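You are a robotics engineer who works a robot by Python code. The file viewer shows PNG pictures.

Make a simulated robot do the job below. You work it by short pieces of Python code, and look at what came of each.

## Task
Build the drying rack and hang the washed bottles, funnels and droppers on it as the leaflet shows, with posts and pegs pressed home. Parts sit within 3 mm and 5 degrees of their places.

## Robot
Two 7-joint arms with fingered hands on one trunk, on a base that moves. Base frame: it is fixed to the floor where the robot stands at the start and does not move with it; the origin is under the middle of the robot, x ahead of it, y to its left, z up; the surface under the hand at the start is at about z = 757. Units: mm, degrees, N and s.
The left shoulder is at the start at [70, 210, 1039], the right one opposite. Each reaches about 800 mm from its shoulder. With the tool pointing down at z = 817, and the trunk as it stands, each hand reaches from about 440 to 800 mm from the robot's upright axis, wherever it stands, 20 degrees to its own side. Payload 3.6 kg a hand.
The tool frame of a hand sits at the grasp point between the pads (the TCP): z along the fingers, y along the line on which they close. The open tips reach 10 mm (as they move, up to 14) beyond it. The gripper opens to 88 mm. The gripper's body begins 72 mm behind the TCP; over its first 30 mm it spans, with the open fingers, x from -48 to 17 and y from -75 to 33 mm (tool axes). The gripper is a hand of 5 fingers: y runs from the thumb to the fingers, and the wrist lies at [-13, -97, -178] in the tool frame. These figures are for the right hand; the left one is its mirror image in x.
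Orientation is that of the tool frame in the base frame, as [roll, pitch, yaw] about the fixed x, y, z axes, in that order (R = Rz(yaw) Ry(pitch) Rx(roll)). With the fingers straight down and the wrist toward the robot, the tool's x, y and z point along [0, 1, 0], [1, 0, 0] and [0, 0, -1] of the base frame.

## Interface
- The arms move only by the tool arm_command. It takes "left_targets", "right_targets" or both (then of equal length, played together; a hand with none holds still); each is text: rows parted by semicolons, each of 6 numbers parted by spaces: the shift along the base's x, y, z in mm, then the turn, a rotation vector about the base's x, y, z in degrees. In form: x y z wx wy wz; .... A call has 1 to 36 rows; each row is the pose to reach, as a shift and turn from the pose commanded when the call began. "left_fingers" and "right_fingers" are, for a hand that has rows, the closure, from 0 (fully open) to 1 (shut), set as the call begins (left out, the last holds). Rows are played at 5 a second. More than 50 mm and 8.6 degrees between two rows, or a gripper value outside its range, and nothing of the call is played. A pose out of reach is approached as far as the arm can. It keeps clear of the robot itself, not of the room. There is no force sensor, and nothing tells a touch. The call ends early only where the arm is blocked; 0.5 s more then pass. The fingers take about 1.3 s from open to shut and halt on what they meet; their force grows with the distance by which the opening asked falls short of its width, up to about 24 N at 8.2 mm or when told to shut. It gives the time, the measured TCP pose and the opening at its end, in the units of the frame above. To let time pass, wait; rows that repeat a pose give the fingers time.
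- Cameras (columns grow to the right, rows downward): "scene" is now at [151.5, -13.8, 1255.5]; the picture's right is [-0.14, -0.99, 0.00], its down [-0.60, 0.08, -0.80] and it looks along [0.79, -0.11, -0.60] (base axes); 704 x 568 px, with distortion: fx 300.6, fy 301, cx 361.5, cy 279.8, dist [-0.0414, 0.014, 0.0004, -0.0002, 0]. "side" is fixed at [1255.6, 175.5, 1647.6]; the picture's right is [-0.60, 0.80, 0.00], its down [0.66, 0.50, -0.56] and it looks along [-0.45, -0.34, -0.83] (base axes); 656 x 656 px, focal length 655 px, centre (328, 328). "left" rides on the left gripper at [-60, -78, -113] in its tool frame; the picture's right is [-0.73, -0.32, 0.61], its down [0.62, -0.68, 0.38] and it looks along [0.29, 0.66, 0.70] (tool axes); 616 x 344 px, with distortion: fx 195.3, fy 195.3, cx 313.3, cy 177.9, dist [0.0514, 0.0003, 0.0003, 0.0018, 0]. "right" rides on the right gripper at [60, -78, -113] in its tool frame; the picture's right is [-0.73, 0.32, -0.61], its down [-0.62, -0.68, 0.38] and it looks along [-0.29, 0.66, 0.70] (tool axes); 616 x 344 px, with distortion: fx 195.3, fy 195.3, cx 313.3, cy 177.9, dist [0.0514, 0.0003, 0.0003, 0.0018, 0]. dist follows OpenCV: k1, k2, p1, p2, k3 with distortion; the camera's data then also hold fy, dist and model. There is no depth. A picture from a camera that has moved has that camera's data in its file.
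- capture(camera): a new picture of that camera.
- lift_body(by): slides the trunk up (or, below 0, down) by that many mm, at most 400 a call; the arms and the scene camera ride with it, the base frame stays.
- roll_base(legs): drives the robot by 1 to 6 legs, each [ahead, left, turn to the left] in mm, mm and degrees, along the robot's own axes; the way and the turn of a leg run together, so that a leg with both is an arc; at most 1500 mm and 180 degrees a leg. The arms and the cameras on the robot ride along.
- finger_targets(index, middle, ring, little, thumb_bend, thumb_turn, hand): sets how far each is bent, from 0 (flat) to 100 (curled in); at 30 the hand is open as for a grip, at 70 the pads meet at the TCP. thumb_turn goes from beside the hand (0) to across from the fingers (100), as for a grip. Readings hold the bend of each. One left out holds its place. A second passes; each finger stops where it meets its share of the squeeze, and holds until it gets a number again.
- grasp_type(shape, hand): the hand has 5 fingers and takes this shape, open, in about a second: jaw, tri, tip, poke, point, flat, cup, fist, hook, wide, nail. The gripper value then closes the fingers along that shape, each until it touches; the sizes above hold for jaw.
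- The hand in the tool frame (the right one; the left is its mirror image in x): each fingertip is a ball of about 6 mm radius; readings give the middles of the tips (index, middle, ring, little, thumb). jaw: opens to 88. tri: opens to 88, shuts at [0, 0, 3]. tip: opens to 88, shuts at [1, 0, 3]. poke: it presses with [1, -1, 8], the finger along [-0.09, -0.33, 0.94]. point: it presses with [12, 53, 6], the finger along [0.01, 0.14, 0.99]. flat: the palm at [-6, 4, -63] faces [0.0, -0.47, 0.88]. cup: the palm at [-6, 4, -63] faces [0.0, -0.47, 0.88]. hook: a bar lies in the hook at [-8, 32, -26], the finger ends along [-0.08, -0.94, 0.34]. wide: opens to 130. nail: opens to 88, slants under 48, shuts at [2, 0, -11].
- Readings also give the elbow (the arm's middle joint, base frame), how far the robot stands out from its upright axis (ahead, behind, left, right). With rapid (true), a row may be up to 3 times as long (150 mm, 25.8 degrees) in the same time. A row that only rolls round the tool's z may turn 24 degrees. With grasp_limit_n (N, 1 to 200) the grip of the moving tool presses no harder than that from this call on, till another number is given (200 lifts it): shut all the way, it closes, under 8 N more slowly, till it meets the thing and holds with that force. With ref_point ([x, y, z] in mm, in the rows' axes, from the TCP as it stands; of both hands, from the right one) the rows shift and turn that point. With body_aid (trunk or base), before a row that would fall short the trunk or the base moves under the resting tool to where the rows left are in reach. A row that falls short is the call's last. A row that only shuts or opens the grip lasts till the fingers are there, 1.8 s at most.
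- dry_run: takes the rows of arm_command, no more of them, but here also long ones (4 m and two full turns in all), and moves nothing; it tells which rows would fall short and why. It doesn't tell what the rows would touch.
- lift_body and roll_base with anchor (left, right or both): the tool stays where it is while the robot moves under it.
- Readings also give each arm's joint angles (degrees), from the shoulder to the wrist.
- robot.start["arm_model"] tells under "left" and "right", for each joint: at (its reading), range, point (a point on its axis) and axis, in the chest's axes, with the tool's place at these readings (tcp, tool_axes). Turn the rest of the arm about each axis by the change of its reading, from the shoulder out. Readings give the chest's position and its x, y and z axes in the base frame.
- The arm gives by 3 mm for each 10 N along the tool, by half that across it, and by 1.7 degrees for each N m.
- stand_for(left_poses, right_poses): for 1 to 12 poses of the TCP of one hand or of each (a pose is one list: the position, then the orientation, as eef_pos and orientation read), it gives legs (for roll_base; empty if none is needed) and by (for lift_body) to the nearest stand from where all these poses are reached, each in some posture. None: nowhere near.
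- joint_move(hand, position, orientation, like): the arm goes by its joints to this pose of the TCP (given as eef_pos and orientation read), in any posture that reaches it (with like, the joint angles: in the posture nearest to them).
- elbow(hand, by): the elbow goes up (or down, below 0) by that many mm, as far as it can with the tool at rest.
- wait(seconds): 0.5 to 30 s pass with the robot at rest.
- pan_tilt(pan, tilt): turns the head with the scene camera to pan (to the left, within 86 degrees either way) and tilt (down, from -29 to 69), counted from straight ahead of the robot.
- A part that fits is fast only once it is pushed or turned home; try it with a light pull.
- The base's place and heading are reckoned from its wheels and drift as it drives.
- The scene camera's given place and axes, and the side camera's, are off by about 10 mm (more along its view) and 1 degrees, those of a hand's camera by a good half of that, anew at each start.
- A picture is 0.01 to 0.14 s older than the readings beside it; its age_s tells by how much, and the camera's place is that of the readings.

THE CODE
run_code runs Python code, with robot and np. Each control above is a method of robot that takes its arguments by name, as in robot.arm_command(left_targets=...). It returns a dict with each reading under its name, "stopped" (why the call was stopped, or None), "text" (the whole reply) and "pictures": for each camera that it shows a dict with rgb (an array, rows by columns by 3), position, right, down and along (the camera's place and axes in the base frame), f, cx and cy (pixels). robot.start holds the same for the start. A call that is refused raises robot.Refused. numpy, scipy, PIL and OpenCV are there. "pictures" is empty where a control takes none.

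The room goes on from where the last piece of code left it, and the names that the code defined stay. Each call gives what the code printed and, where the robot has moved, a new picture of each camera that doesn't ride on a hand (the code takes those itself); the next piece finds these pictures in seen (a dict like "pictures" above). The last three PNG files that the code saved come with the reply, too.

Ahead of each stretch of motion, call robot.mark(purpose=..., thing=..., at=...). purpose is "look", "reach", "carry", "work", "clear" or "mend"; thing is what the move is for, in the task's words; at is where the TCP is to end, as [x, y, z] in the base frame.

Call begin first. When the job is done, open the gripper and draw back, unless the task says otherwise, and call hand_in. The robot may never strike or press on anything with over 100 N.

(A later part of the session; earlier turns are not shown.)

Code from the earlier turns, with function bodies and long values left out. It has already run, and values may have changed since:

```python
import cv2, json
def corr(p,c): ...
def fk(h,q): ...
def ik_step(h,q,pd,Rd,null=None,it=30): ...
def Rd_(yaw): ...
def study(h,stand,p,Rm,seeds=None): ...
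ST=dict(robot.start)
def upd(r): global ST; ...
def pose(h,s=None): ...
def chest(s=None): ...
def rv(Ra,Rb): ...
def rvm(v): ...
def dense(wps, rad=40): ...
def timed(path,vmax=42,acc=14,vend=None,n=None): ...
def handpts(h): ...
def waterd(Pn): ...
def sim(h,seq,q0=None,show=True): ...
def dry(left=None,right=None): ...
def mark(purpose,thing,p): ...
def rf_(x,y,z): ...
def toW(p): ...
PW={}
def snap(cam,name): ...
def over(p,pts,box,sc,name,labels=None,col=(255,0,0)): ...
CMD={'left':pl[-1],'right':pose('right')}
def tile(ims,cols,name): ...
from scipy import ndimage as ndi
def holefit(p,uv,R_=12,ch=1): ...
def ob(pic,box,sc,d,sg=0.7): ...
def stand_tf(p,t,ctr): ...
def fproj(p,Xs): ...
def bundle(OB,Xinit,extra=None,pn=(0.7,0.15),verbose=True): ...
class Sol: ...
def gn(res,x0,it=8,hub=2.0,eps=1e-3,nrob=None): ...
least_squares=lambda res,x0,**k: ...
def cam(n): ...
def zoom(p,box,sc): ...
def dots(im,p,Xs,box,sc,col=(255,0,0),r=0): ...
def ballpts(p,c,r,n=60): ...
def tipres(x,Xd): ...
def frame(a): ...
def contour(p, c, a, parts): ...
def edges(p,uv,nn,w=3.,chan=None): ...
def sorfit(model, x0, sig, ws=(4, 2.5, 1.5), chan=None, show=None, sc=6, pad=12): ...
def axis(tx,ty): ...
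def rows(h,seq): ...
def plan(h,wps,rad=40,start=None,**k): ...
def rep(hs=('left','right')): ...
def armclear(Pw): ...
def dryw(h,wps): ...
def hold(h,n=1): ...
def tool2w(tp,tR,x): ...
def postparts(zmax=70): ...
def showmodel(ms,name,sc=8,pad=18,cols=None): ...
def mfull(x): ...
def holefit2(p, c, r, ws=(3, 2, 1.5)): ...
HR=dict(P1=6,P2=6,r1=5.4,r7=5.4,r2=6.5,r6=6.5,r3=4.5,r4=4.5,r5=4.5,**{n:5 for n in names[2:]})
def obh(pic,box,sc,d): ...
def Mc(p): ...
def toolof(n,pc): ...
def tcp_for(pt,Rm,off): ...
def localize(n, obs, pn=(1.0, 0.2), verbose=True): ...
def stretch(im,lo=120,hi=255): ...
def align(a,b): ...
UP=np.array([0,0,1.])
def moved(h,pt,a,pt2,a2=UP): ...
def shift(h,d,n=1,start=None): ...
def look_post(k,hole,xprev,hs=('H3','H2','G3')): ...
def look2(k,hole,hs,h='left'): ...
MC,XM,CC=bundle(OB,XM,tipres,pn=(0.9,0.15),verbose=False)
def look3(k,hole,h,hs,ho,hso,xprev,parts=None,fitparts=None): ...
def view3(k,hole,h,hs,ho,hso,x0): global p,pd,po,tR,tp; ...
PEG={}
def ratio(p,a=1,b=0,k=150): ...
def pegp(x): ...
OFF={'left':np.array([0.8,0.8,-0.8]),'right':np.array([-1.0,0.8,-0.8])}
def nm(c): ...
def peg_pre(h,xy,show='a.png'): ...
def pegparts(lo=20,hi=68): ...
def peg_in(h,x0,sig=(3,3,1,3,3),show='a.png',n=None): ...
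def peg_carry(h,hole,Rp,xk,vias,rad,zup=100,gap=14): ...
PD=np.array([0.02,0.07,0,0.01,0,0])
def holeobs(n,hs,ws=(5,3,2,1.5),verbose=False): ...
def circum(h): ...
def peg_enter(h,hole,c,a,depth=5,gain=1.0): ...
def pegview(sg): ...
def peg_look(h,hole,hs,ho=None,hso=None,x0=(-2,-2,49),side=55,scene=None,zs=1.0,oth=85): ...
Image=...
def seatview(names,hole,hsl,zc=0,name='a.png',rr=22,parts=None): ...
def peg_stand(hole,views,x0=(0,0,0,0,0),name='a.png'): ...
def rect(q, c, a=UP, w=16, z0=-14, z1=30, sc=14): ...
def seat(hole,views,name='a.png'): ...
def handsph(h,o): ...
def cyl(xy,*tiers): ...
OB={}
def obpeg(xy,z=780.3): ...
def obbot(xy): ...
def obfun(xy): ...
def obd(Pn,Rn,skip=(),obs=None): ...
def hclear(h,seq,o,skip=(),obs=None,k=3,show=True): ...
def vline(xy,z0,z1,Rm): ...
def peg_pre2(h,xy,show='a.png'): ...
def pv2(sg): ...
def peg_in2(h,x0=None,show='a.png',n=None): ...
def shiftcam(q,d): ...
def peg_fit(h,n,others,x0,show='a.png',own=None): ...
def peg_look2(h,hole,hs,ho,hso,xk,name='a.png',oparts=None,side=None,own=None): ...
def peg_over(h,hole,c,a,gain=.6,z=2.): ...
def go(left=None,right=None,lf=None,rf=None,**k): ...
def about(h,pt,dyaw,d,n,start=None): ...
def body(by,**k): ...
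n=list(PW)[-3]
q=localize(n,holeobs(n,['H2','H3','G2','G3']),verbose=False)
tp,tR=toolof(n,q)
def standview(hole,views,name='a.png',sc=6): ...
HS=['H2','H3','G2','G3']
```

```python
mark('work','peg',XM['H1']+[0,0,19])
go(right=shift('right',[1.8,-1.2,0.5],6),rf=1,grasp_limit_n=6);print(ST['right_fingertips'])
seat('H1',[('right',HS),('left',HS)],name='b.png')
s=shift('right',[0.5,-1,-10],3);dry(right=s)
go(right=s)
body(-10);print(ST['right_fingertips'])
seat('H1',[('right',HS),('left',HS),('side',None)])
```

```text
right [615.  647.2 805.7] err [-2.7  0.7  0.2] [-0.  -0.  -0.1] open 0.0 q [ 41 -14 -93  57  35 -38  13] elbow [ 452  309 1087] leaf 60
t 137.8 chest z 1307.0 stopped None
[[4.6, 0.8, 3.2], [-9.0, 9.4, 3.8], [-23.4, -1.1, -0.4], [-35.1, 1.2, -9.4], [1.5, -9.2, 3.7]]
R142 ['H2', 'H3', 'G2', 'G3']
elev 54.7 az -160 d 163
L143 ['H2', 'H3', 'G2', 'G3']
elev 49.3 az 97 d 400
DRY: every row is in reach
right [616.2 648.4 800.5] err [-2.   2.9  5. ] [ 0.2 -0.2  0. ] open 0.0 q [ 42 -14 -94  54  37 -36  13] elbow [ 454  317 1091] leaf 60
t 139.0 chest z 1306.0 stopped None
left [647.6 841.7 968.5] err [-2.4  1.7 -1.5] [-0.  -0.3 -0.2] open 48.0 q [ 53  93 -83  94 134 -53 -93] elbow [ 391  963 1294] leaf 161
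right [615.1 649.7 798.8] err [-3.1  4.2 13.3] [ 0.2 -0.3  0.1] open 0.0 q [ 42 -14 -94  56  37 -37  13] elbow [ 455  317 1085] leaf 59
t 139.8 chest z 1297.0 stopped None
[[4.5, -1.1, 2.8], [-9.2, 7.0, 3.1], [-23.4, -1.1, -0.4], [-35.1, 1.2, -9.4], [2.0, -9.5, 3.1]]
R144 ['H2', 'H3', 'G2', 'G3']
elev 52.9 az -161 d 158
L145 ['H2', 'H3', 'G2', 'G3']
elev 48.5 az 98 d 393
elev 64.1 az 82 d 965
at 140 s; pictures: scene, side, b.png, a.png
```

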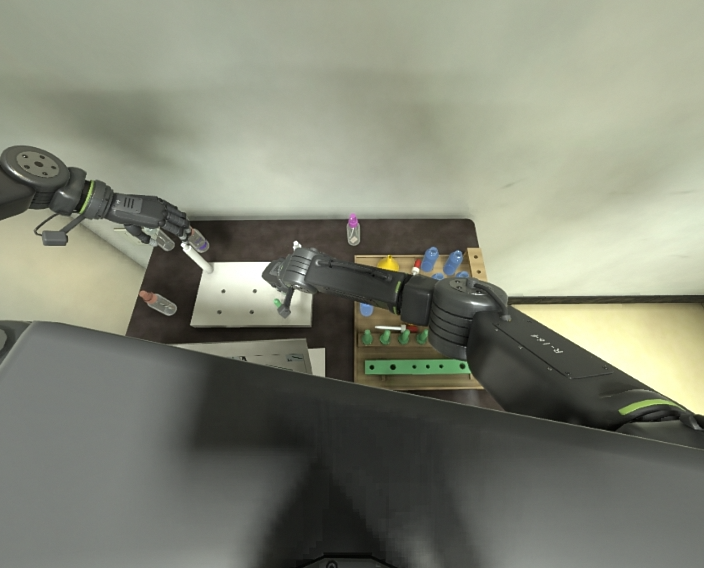

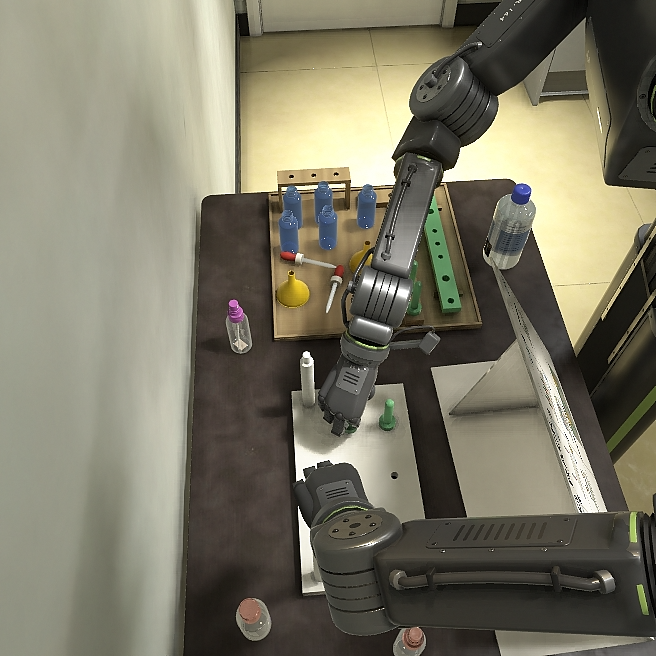

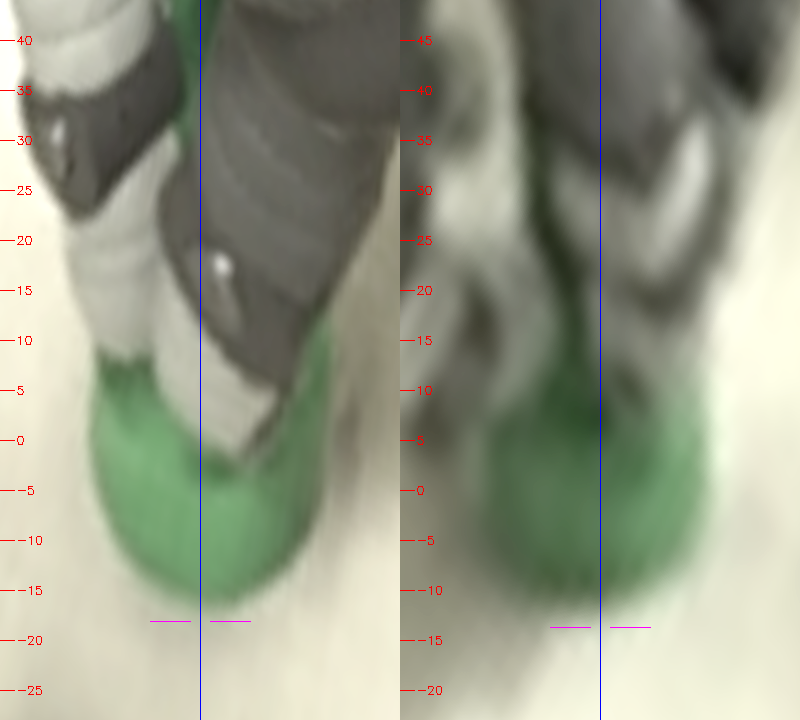

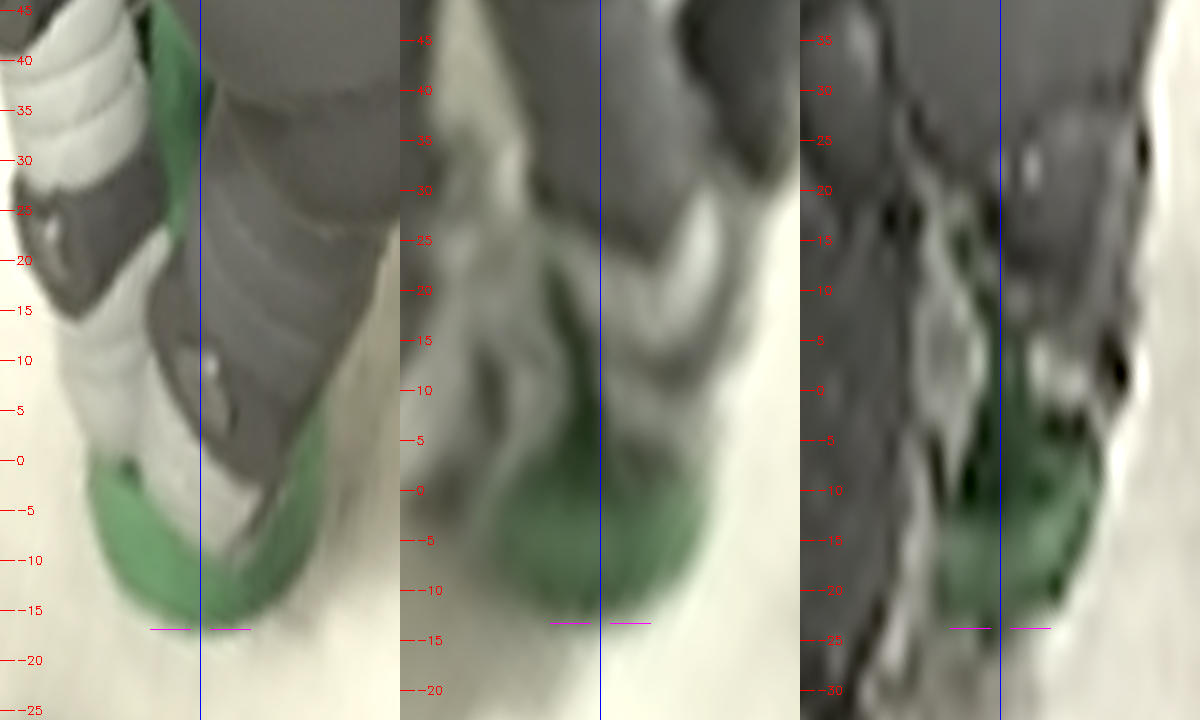

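```python
mark('clear','peg',XM['H1']+[0,0,55])
go(right=shift('right',[-1.5,2,15],3))
go(right=hold('right',1),rf=0.7)
go(right=plan('right',[(CMD['right'][0]+[0,-0.5,36],CMD['right'][1])]))
qs=standview('H1',[('right',HS),('left',HS),('side',None)],sc=7)
tp,tR=toolof(list(PW)[-3],qs[0]);print('peg in tool',tR.T@(XM['H1']+[0,0,56]-tp))
```

```text
right [614.8 648.3 800.6] err [-1.9  0.8  0.1] [-0.1  0.  -0.2] open 0.0 q [ 42 -13 -94  58  36 -38  14] elbow [ 457  311 1081] leaf 60
t 140.6 chest z 1298.0 stopped None
right [616.6 646.9 802.4] err [-0.1 -0.6  1.9] [-0.1  0.  -0.2] open 26.5 q [ 42 -13 -94  58  36 -38  15] elbow [ 457  311 1081] leaf 62
t 142.3 chest z 1297.0 stopped None
right [618.  647.7 834.9] err [ 1.3  0.7 -1.6] [-0.1  0.  -0.2] open 26.5 q [ 45 -11 -92  67  35 -45  17] elbow [ 469  295 1087] leaf 66
t 143.5 chest z 1297.0 stopped None
R147 ['H2', 'H3', 'G2', 'G3']
elev 60.1 az -159 d 188
L148 ['H2', 'H3', 'G2', 'G3']
elev 48.4 az 97 d 392
elev 64.1 az 82 d 965
peg in tool [-0.7 -1.8 -1.7]
at 143 s; pictures: scene, side, a.png
```

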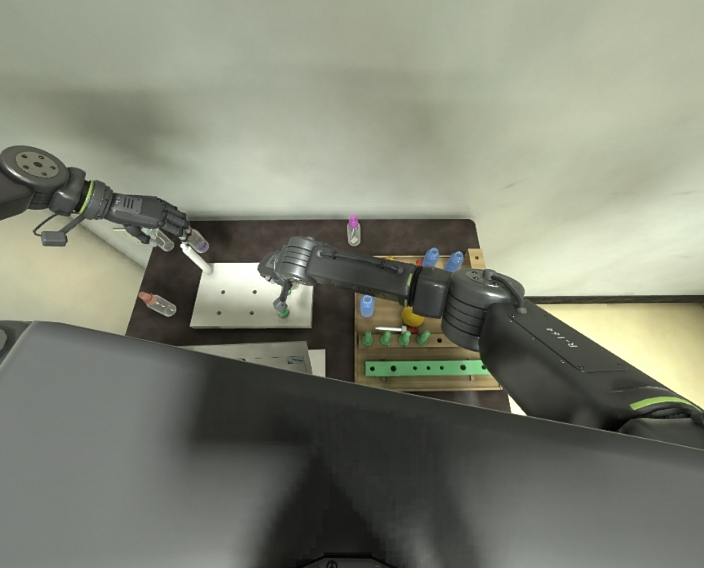

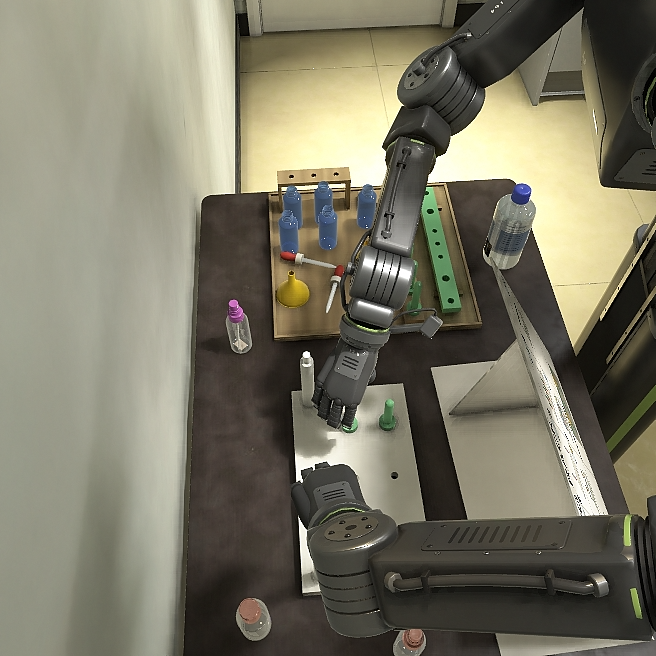

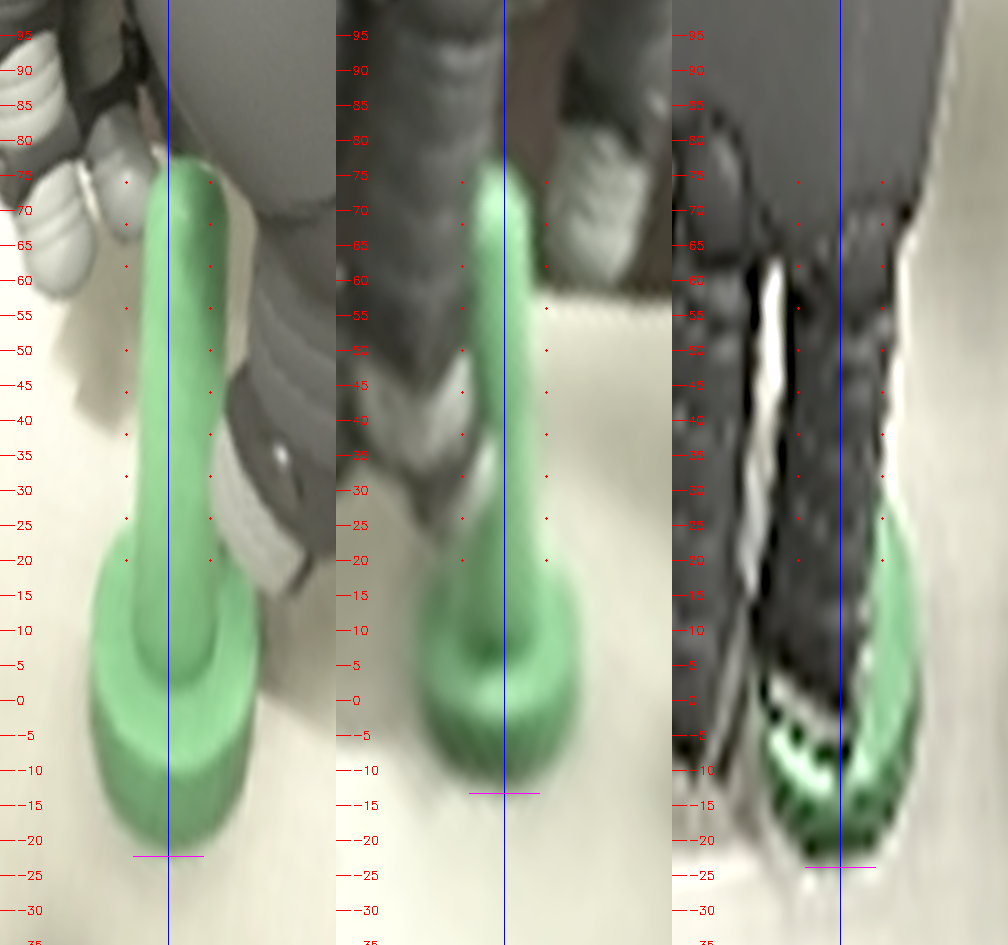

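```python
OB['H1']=obpeg(XM['H1'])
pr,Rr=CMD['right'];pl,Rl=CMD['left']
park=(np.array([590,150,990.]),Rd_(55))
sr=plan('right',[(pr+[0,0,95],Rr),((610,480,975),Rd_(60)),park],rad=[30,80])
sim('right',sr);hclear('right',sr,27)
def trace(h,seq,q0=None,every=3):
    c,Rc=chest();q=np.array(ST[h+'_joint angles'] if q0 is None else q0,float)
    for i,(p,Rm) in enumerate(seq):
        q,ok=ik_step(h,q,Rc.T@(p-c),Rc.T@Rm);Pw=fk(h,q)[2]@Rc.T+c
        if i%every==0 or i==len(seq)-1: print(p.round(),ok,q.round(),Pw[3].round(),round(armclear(Pw)))
    return q
for yaw in(-150,):
    Rk=Rd_(yaw);tk=tcp_for(np.r_[PEG[3],805],Rk,[2,0,0])-OFF['left']
    sl=plan('left',[((610,560,975),Rd_(-120)),(tk+[0,0,105],Rk),(tk,Rk)],rad=[100,30],vend=(14,15))
    trace('left',sl);hclear('left',sl,30,k=5);print(len(sr),len(sl))
    L=hold('left',9)+sl;Rr_=sr+[sr[-1]]*(len(L)-len(sr));dry(left=L,right=Rr_)
```

```text
right n 17 fails [0, 1, 2] clear arm/hand/water/wall [ 68.  66. 220. 185.] q [ 65.  75. -86. 114.  98. -42. -38.] elbow [ 289.  -50. 1255.]
right clear H1:7 P1:26 G1:30
[649. 831. 970.] True [ 53.  93. -82.  97. 132. -53. -91.] [ 394.  966. 1291.] 163
[635. 734. 972.] True [ 54.  86. -80. 108. 119. -54. -81.] [ 422.  957. 1271.] 163
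[616. 612. 973.] True [ 58.  70. -80. 115. 107. -58. -70.] [ 489.  917. 1229.] 140
[578. 496. 957.] True [ 60.  49. -85. 114.  97. -62. -62.] [ 555.  837. 1186.] 130
[527. 388. 929.] True [ 59.  26. -90. 105.  91. -63. -60.] [ 588.  727. 1149.] 124
[494. 321. 858.] True [ 53.   9. -94.  85.  90. -62. -71.] [ 569.  640. 1112.] 85
[494. 321. 806.] True [ 49.   6. -96.  75.  90. -59. -79.] [ 551.  628. 1091.] 59
left clear d1:7 k3:8 k4:12 rail:22 f1:26
17 19
DRY: every row is in reach
at 143 s; pictures: scene, side
```

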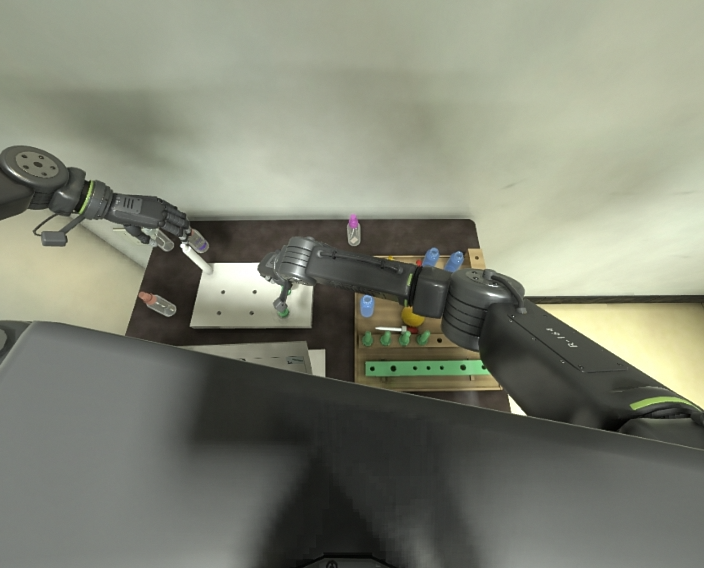

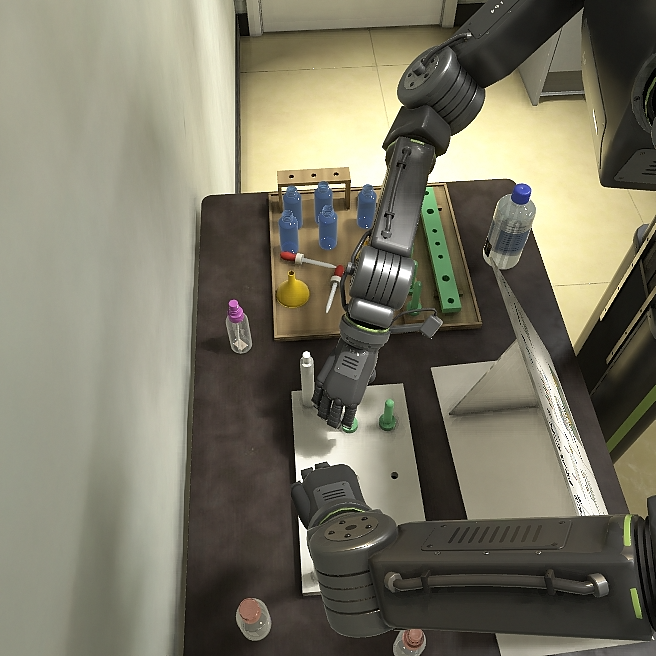

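```python
Rk=Rd_(-153);tk=tcp_for(np.r_[PEG[3],805],Rk,[2,0,0])-OFF['left']
sl=plan('left',[((610,560,975),Rd_(-120)),(tk+[0,0,110],Rk),(tk+[0,0,68],Rk)],rad=[100,25])
mark('clear','peg',park[0])
go(right=sr[:8]+plan('right',[park],start=sr[7])[:0]+sr[8:],left=hold('left',9)+sl,lf=0.66) if False else None
mark('reach','peg',tk)
go(right=sr,left=hold('left',9)+sl,lf=0.66)
n=nm('L');snap('left',n);p=cam(n);tp,tR=p['tool']
def model(y): return [(p,np.r_[y[:2],y[2]],UP,[('s',20,6,55,6,8),('c',0,11.3,-90,90,12)])]
y,_=sorfit(model,np.r_[PEG[3],779.5],[3,3,.7],ws=(5,3,2,1.5),chan=[-1.5,2,-0.5]);print('peg in tool',tR.T@(np.r_[y[:2],tp[2]]-tp),y[:2]-PEG[3])
showmodel(model(y),'a.png',sc=6,pad=50)
n2=nm('R');snap('right',n2);Image.fromarray(zoom(PW[n2],(0,0,616,344),2)).save('b.png')
```

```text
left [494.8 323.8 872.1] err [ 0.4  3.2 -1.7] [0.1 0.  0. ] open 29.6 q [ 55  10 -94  88  90 -65 -72] elbow [ 573  639 1115] leaf 92
right [589.5 151.5 988.9] err [-0.5  1.5 -1.1] [-0.1 -0.1 -0.2] open 26.6 q [ 55  75 -75 115  95 -44 -35] elbow [ 283  -53 1241] leaf 381
t 149.9 chest z 1297.0 stopped None
fit [495.68 317.3  780.37] +- [0.16 0.31 0.68] med res 0.43 inl 0.57
peg in tool [ 6.2  2.2 -0. ] [-0.4 -2.4]
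at 150 s; pictures: scene, side, a.png, b.png
```

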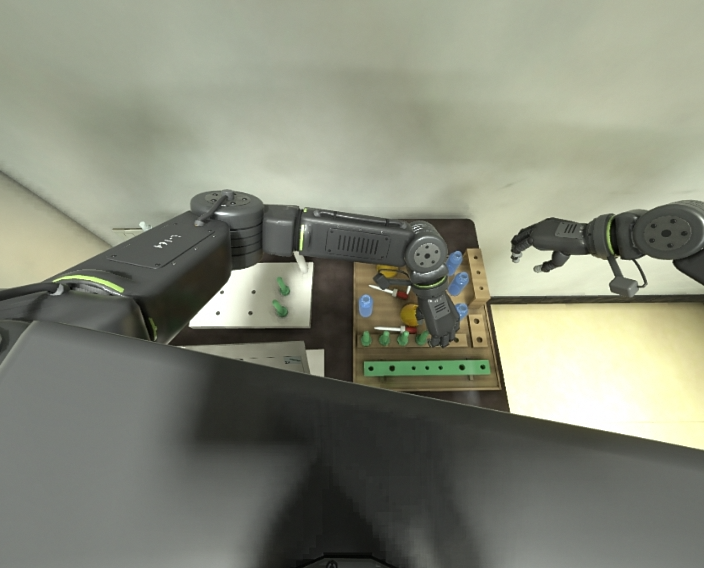

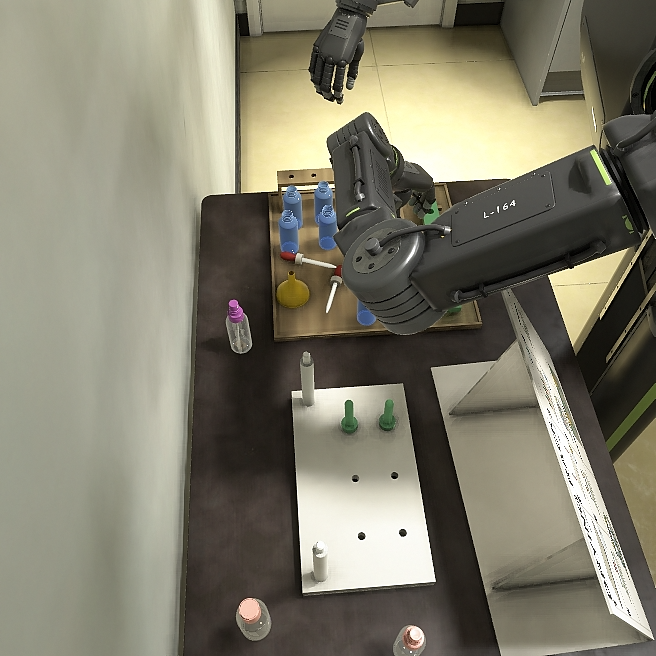

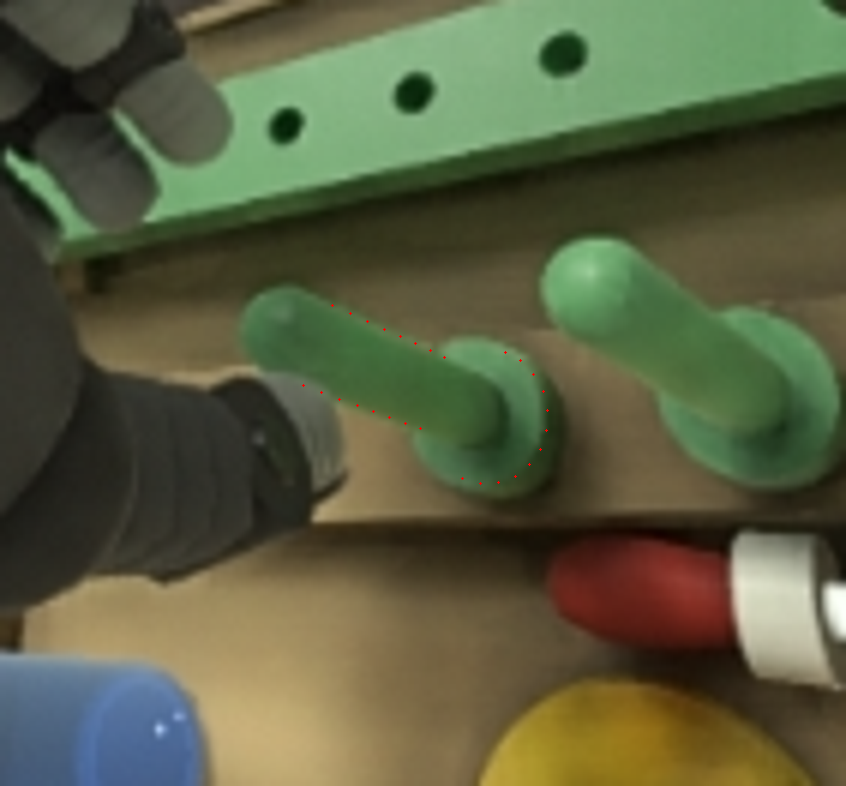

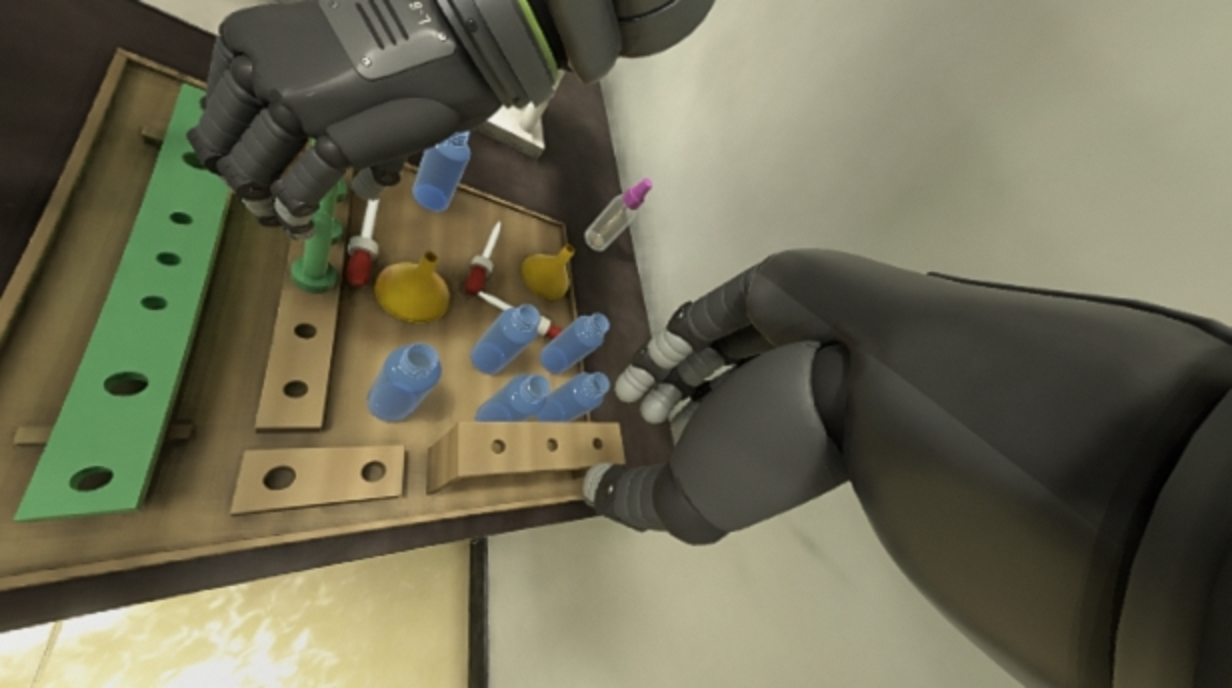

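```python
def peg_hov(h,xy,n=None,name='a.png'):
    if n is None: n=nm(h);snap(h,n)
    p=cam(n);tp,tR=p['tool']
    def model(y): return [(p,np.r_[y[:2],y[2]],UP,[('s',36,6,62,6,8),('c',12,11.3,-150,-95,5),('c',12,11.3,95,150,5),('c',69,6,100,260,9)])]
    y,_=sorfit(model,np.r_[xy,778.5],[3,3,.5],ws=(4,2.5,2,1.5),chan=[-1.5,2,-0.5]);t=tR.T@(np.r_[y[:2],tp[2]]-tp);print('peg in tool',t,'map offset',y[:2]-xy,'z',y[2])
    showmodel(model(y),name,sc=6,pad=40);return t
t=peg_hov('left',PEG[3],n)
```

```text
fit [496.44 318.79 778.44] +- [0.16 0.32 0.45] med res 0.20 inl 0.89
peg in tool [ 5.2  0.8 -0. ] map offset [ 0.3 -0.9] z 778.4449020714317
at 150 s; pictures: a.png
```

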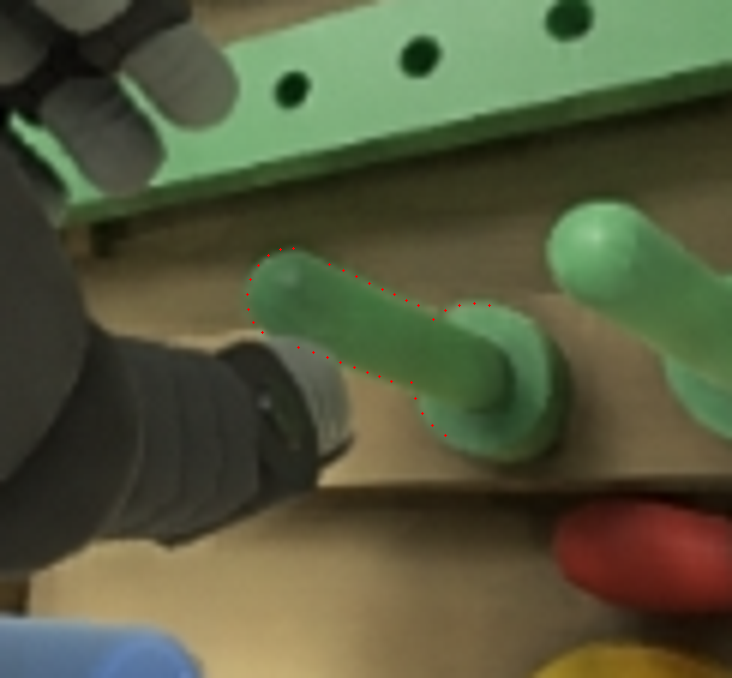

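```python
p0,R0_=CMD['left'];d=R0_@np.r_[(t[:2]-[1.7,-0.4])*0.85,0]
tk=np.r_[(p0+d)[:2],805.]
seq=plan('left',[(p0+d+[0,0,-15],R0_),(tk,R0_)],rad=8,vend=(14,15));hclear('left',seq,30,k=4)
go(left=seq)
t,n=peg_pre2('left',PEG[3])
```

```text
left clear d1:7 k3:7 k4:16 rail:21
left [496.1 320.5 802.8] err [ 1.2  3.  -2.2] [0.1 0.2 0. ] open 29.6 q [ 48   6 -95  74  89 -62 -82] elbow [ 547  626 1092] leaf 55
t 151.3 chest z 1297.0 stopped None
fit [496.96 318.56 780.6 ] +- [0.22 0.4  0.67] med res 0.25 inl 0.85
peg in tool [ 2.1  0.1 -0. ] offset [ 0.8 -1.1] collar bottom in tool 22.20407033074912
at 151 s; pictures: scene, side, a.png
```

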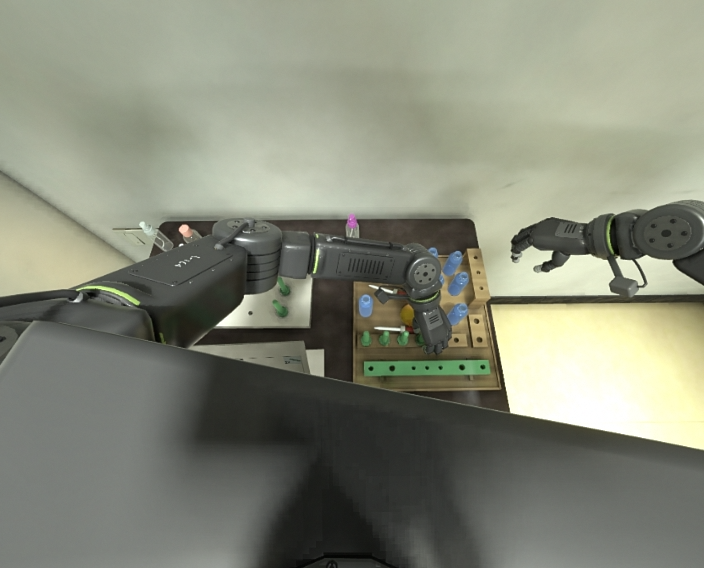

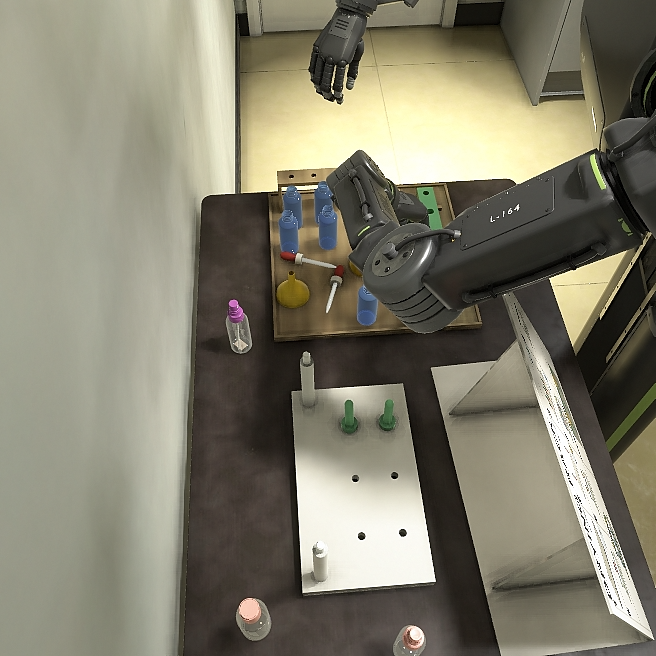

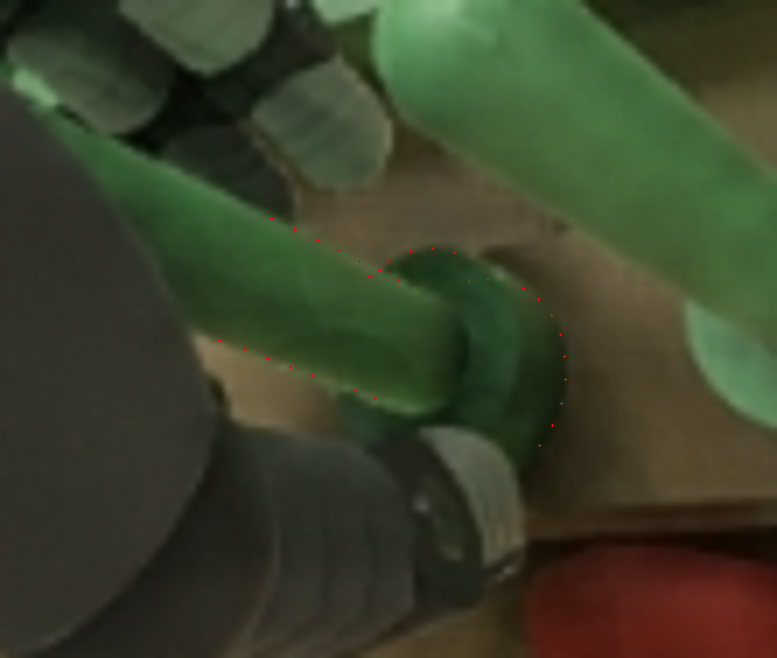

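```python
go(left=hold('left',1),lf=1,grasp_limit_n=6);print(ST['left_fingertips'],circum('left'))
del OB['k3']
def peg_path(h,hole,Rp,xk,vias,rad,zup=110,gap=18):
    hov=tcp_for(XM[hole]+[0,0,gap],Rp,xk[:3])-OFF[h]
    p0,R0_=CMD[h];seq=[(p0+[0,0,2],R0_),(p0+[0,0,7],R0_),(p0+[0,0,17],R0_)]
    seq+=plan(h,[(p0+[0,0,zup],R0_)]+vias+[(hov+[0,0,zup-gap],Rp),(hov,Rp)],start=seq[-1],rad=rad,vend=(8,10))
    ext=seq+shift(h,[0,0,-36],3,seq[-1]);sim(h,ext);hclear(h,ext,8,k=4);dry(**{h:ext})
    Pp=np.array([p+Rm@[xk[0],xk[1],z] for p,Rm in seq[3:] for z in(18,32)]);print('peg clear',[(round(d),n) for d,n in obd(Pp,np.tile([12.,5],len(seq)-3))[:3]]);return seq
cc_,_=circum('left');xk=np.r_[cc_,23.5,0,0]
seq=peg_path('left','G3',Rd_(-90),xk,[((560,520,925),Rd_(-125))],[20,80,20])
```

```text
left [496.1 320.3 803. ] err [ 1.3  2.8 -2. ] [0.1 0.  0. ] open 3.9 q [ 48   6 -95  74  89 -62 -82] elbow [ 547  626 1092] leaf 55
t 153.1 chest z 1297.0 stopped None
[[-5.2, 7.5, 3.4], [9.3, 6.7, 2.9], [22.6, 0.7, -0.1], [35.9, 2.5, -10.3], [0.7, -12.2, 1.8]] (array([ 1.6, -1.2]), np.float64(11.036795333042583))
left n 26 fails [] clear arm/hand/water/wall [ 42.  49.  92. 177.] q [  33.   77.  -92.   85.  148.  -35. -125.] elbow [ 427.  939. 1216.]
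left clear d1:14 k4:16 f1:29 rail:31
DRY: every row is in reach
peg clear [(21, 'd1'), (26, 'G1'), (27, 'k4')]
at 154 s; pictures: scene, side
```

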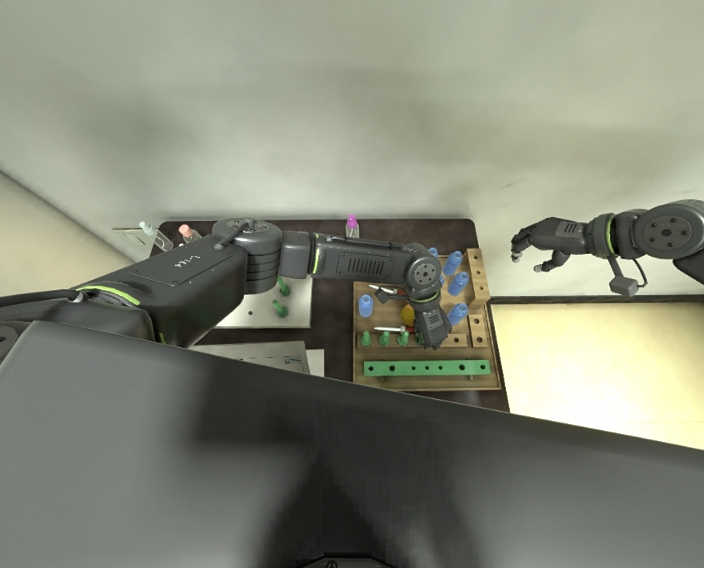

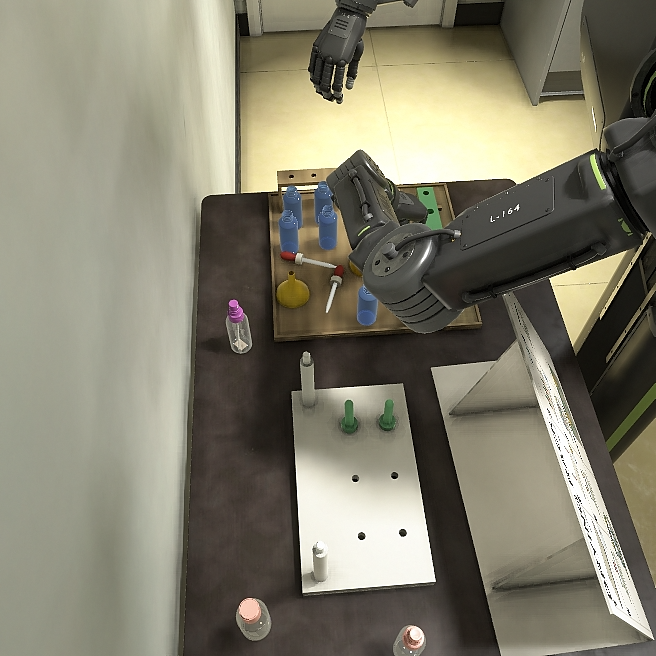

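```python
mark('carry','peg',XM['G3']+[0,0,23])
go(left=seq);print(circum('left'))
SP=[('c',0,11.5,-90,90,12),('s',30,6,56,6,6)]
def peg_look3(h,hole,hs,xk,others,name='a.png',ls=2.5):
    n=nm(h);snap(h,n);p=localize(n,holeobs(n,hs,verbose=True),verbose=False);tp,tR=toolof(n,p);sg=1 if h=='right' else -1
    vs=[(p,pv2(sg))];cc_,_=circum(h)
    for ho,hso,parts in others:
        no=nm(ho if ho!='side' else 'D');snap(ho,no)
        q=corr(cam(no),PD) if hso is None else localize(no,holeobs(no,hso,ws=(2,1.5) if ho in('scene','side') else (5,3,2,1.5),verbose=True),verbose=False);vs.append((q,parts))
    def model(x): return [(q,*tool2w(tp,tR,x),parts) for q,parts in vs]
    x,_=sorfit(model,xk[:5],[1.5,1.5,.8,ls,ls],ws=(4,2.5,1.5,1.5),chan=[-1.5,2,-0.5]);c,a=tool2w(tp,tR,x);a/=np.linalg.norm(a)
    print('collar',c-XM[hole],'lean',a[:2]*57.3,'pin tip',c-12*a-XM[hole],'tcp-cmd',tp-CMD[h][0],'axis at tips',x[:2]+(x[2]-3)*np.tan(np.radians(x[3:5])),'tips',cc_)
    ims=[]
    for q,parts in vs:
        dd=np.linalg.norm(c-q['position']);r_=int(42*q['f']/dd);sc=max(1,600//(2*r_))
        uv=fproj(q,c+[0,0,16])[0].round().astype(int);box=(uv[0]-r_,uv[1]-r_,uv[0]+r_,uv[1]+r_);im=zoom(q,box,sc).copy()
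        for cc,aa,pp,col in((XM[hole],UP,[('c',0,5,0,345,16)],(0,0,255)),(c,a,parts,(255,0,0)),(c,a,[('c',-12,4.7,-90,90,7)],(255,255,0))):
            for u in contour(q,cc,aa,pp)[0]: cv2.circle(im,tuple(int(round(v)) for v in (u-box[:2]+.5)*sc-.5),2,col,-1)
        ims.append(im)
    tile(ims,len(ims),name);return c,a,x
c,a,xk=peg_look3('left','G3',['G2','H2','H3','G3'],np.r_[circum('left')[0],23.5,0,0],[('scene',['G2','H2','H3'],SP[:1]),('right',['G2','H2','H3'],SP[:1])])
Image.fromarray(zoom(PW[list(PW)[-3]],(0,0,616,344),2)).save('b.png')
```

```text
left [557.  804.7 821.1] err [-1.8  0.5 -1.5] [ 0.1 -0.  -0.2] open 2.7 q [  34   84  -91   94  142  -35 -119] elbow [ 413  956 1240] leaf 53
t 160.4 chest z 1296.0 stopped None
(array([ 2. , -0.7]), np.float64(9.918605647834605))
L153 ['G2']
S154 ['G2', 'H2']
R155 ['H2']
fit [ 1.32 -0.81 22.47 -0.62 -1.33] +- [0.17 0.22 0.34 1.16 1.72] med res 0.10 inl 0.94
collar [-3.3  0.5 17.1] lean [-0.6  1.1] pin tip [-3.2  0.3  5.1] tcp-cmd [-2.2  1.6 -2.7] axis at tips [ 1.1 -1.3] tips [ 2.  -0.7]
at 160 s; pictures: scene, side, a.png, b.png
```

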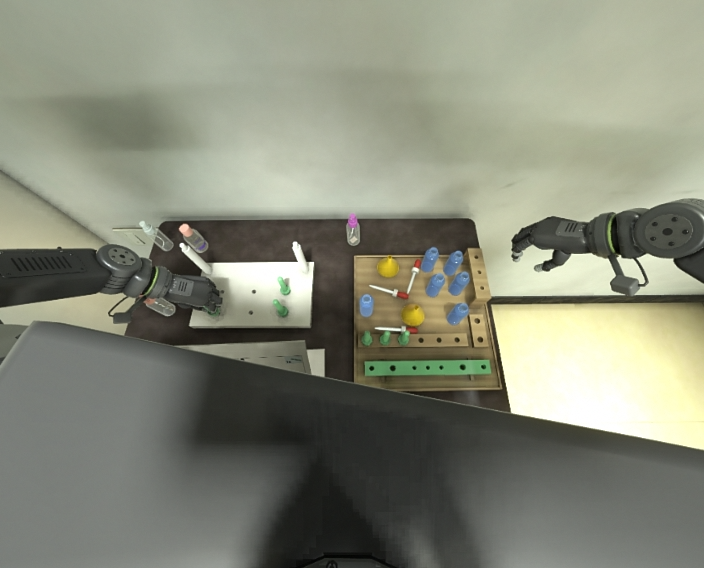

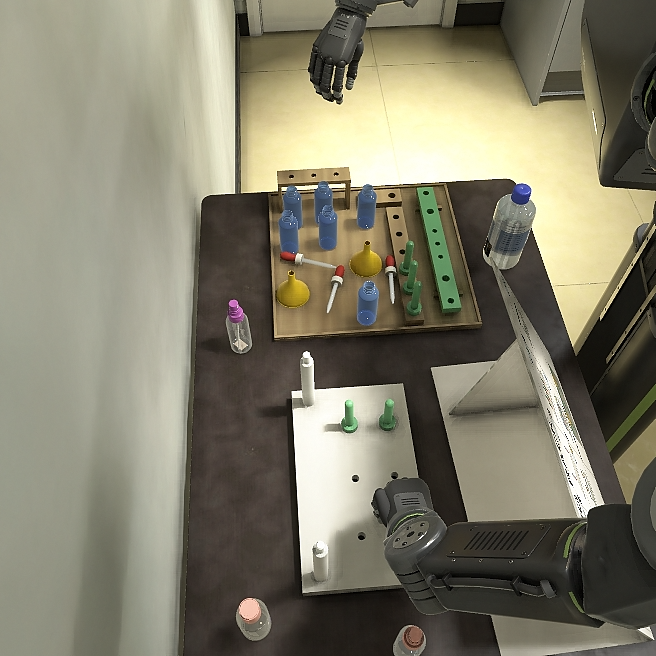

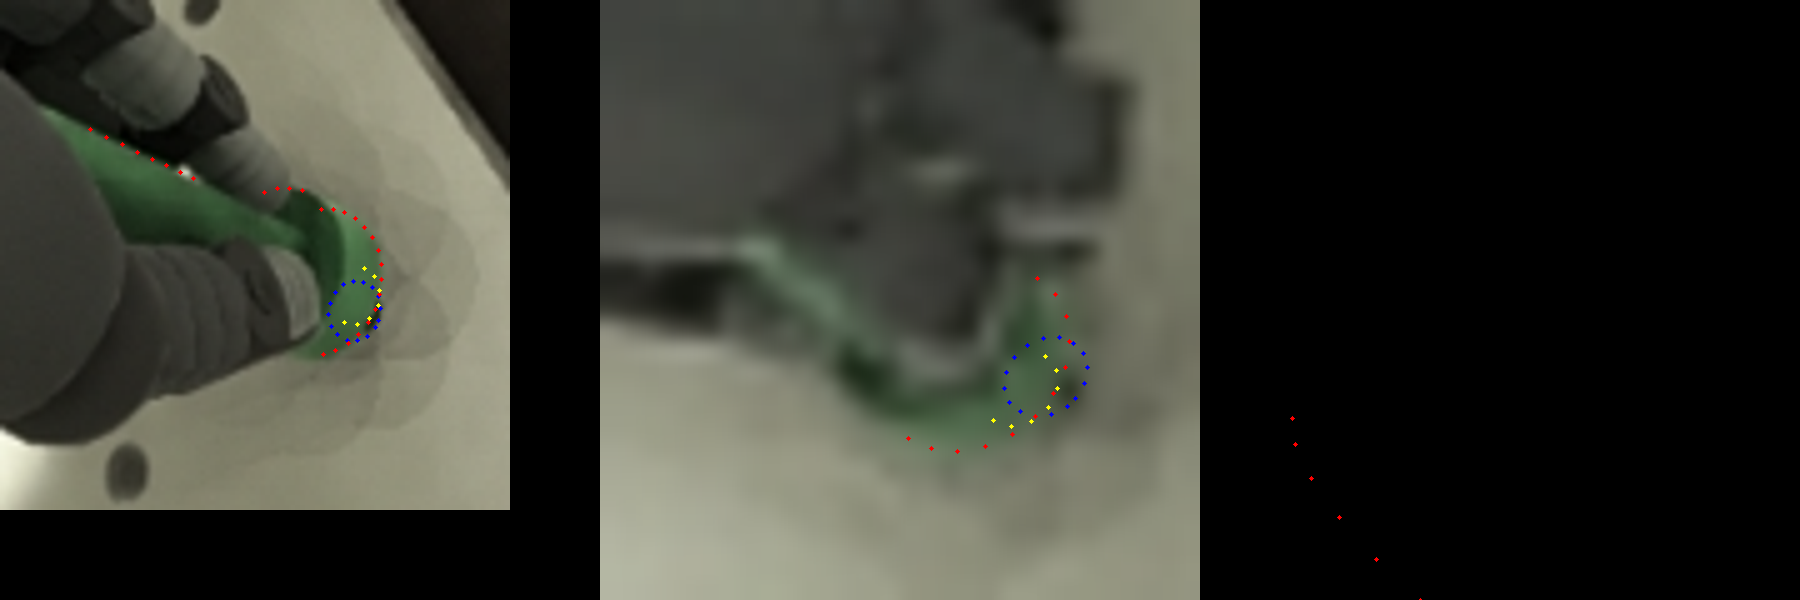

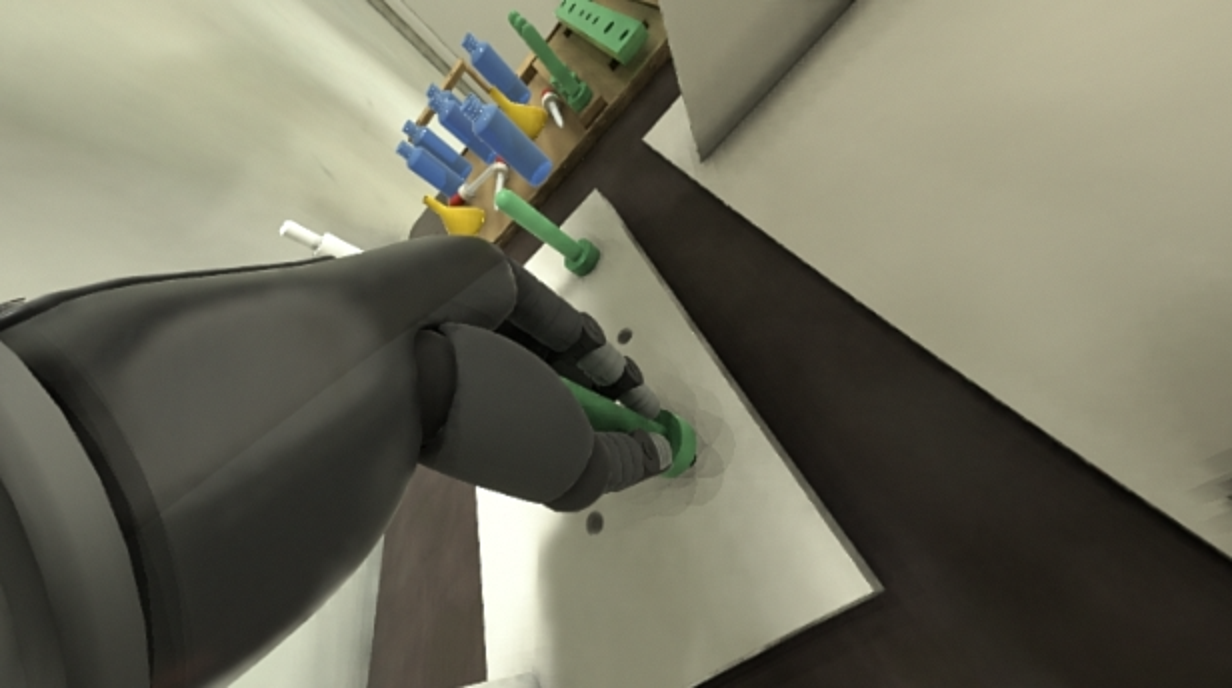

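```python
p_=cam('L153')
for h_ in['G2','H3']:
    uv,x,rs,dr=holefit2(p_,XM[h_],HR[h_],(5,3,2,1.5));print(h_,uv,x-XM[h_],rs,dr)
def holeobs(n,hs,ws=(5,3,2,1.5),verbose=False):
    p_=cam(n);o=[];ds=[]
    for h in hs:
        uv0=fproj(p_,XM[h])[0];H_,W_=p_['rgb'].shape[:2]
        if not(8<uv0[0]<W_-8 and 8<uv0[1]<H_-8) or (XM[h]-p_['position'])@p_['along']<0.3*np.linalg.norm(XM[h]-p_['position']): continue
        uv,x,rs,dr=holefit2(p_,XM[h],HR[h],ws)
        g=p_['rgb'][:,:,1].astype(float);ring=contour(p_,x,UP,[('c',0,HR[h]*1.6,0,330,12)])[0];rv_=ndi.map_coordinates(g,[ring[:,1],ring[:,0]],order=1,mode='nearest');cv_=ndi.map_coordinates(g,[[uv[1]],[uv[0]]],order=1)[0]
        if rs<0.25 and -0.9<dr<0.5 and np.sort(rv_)[1]>cv_*1.2+5: o.append((XM[h],uv,0.25,h));ds.append(x[:2]-XM[h][:2])
    if len(o)>2:
        md=np.median(ds,0);o=[a for a,d in zip(o,ds) if np.linalg.norm(d-md)<1.8]
    if verbose: print(n,[a[3] for a in o])
    return o
c,a,xk=peg_look3('left','G3',['G2','H3'],xk,[('scene',['G2','H2'],SP[:1])])
```

```text
G2 [311.9 167.7] [ 1.  -2.9  0. ] 0.08552529383131555 -0.0657862381830486
H3 [296.8 261. ] [ 1.3 -2.4  0. ] 0.10603741833385896 0.049053480575017315
L156 ['G2', 'H3']
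S157 ['G2', 'H2']
fit [ 1.54 -0.46 22.94 -1.29 -2.28] +- [0.17 0.23 0.35 1.18 1.75] med res 0.13 inl 0.90
collar [-3.2  0.8 17. ] lean [-1.2  2. ] pin tip [-3.   0.4  5. ] tcp-cmd [-2.4  2.2 -2.3] axis at tips [ 1.1 -1.3] tips [ 2.  -0.7]
at 160 s; pictures: a.png
```

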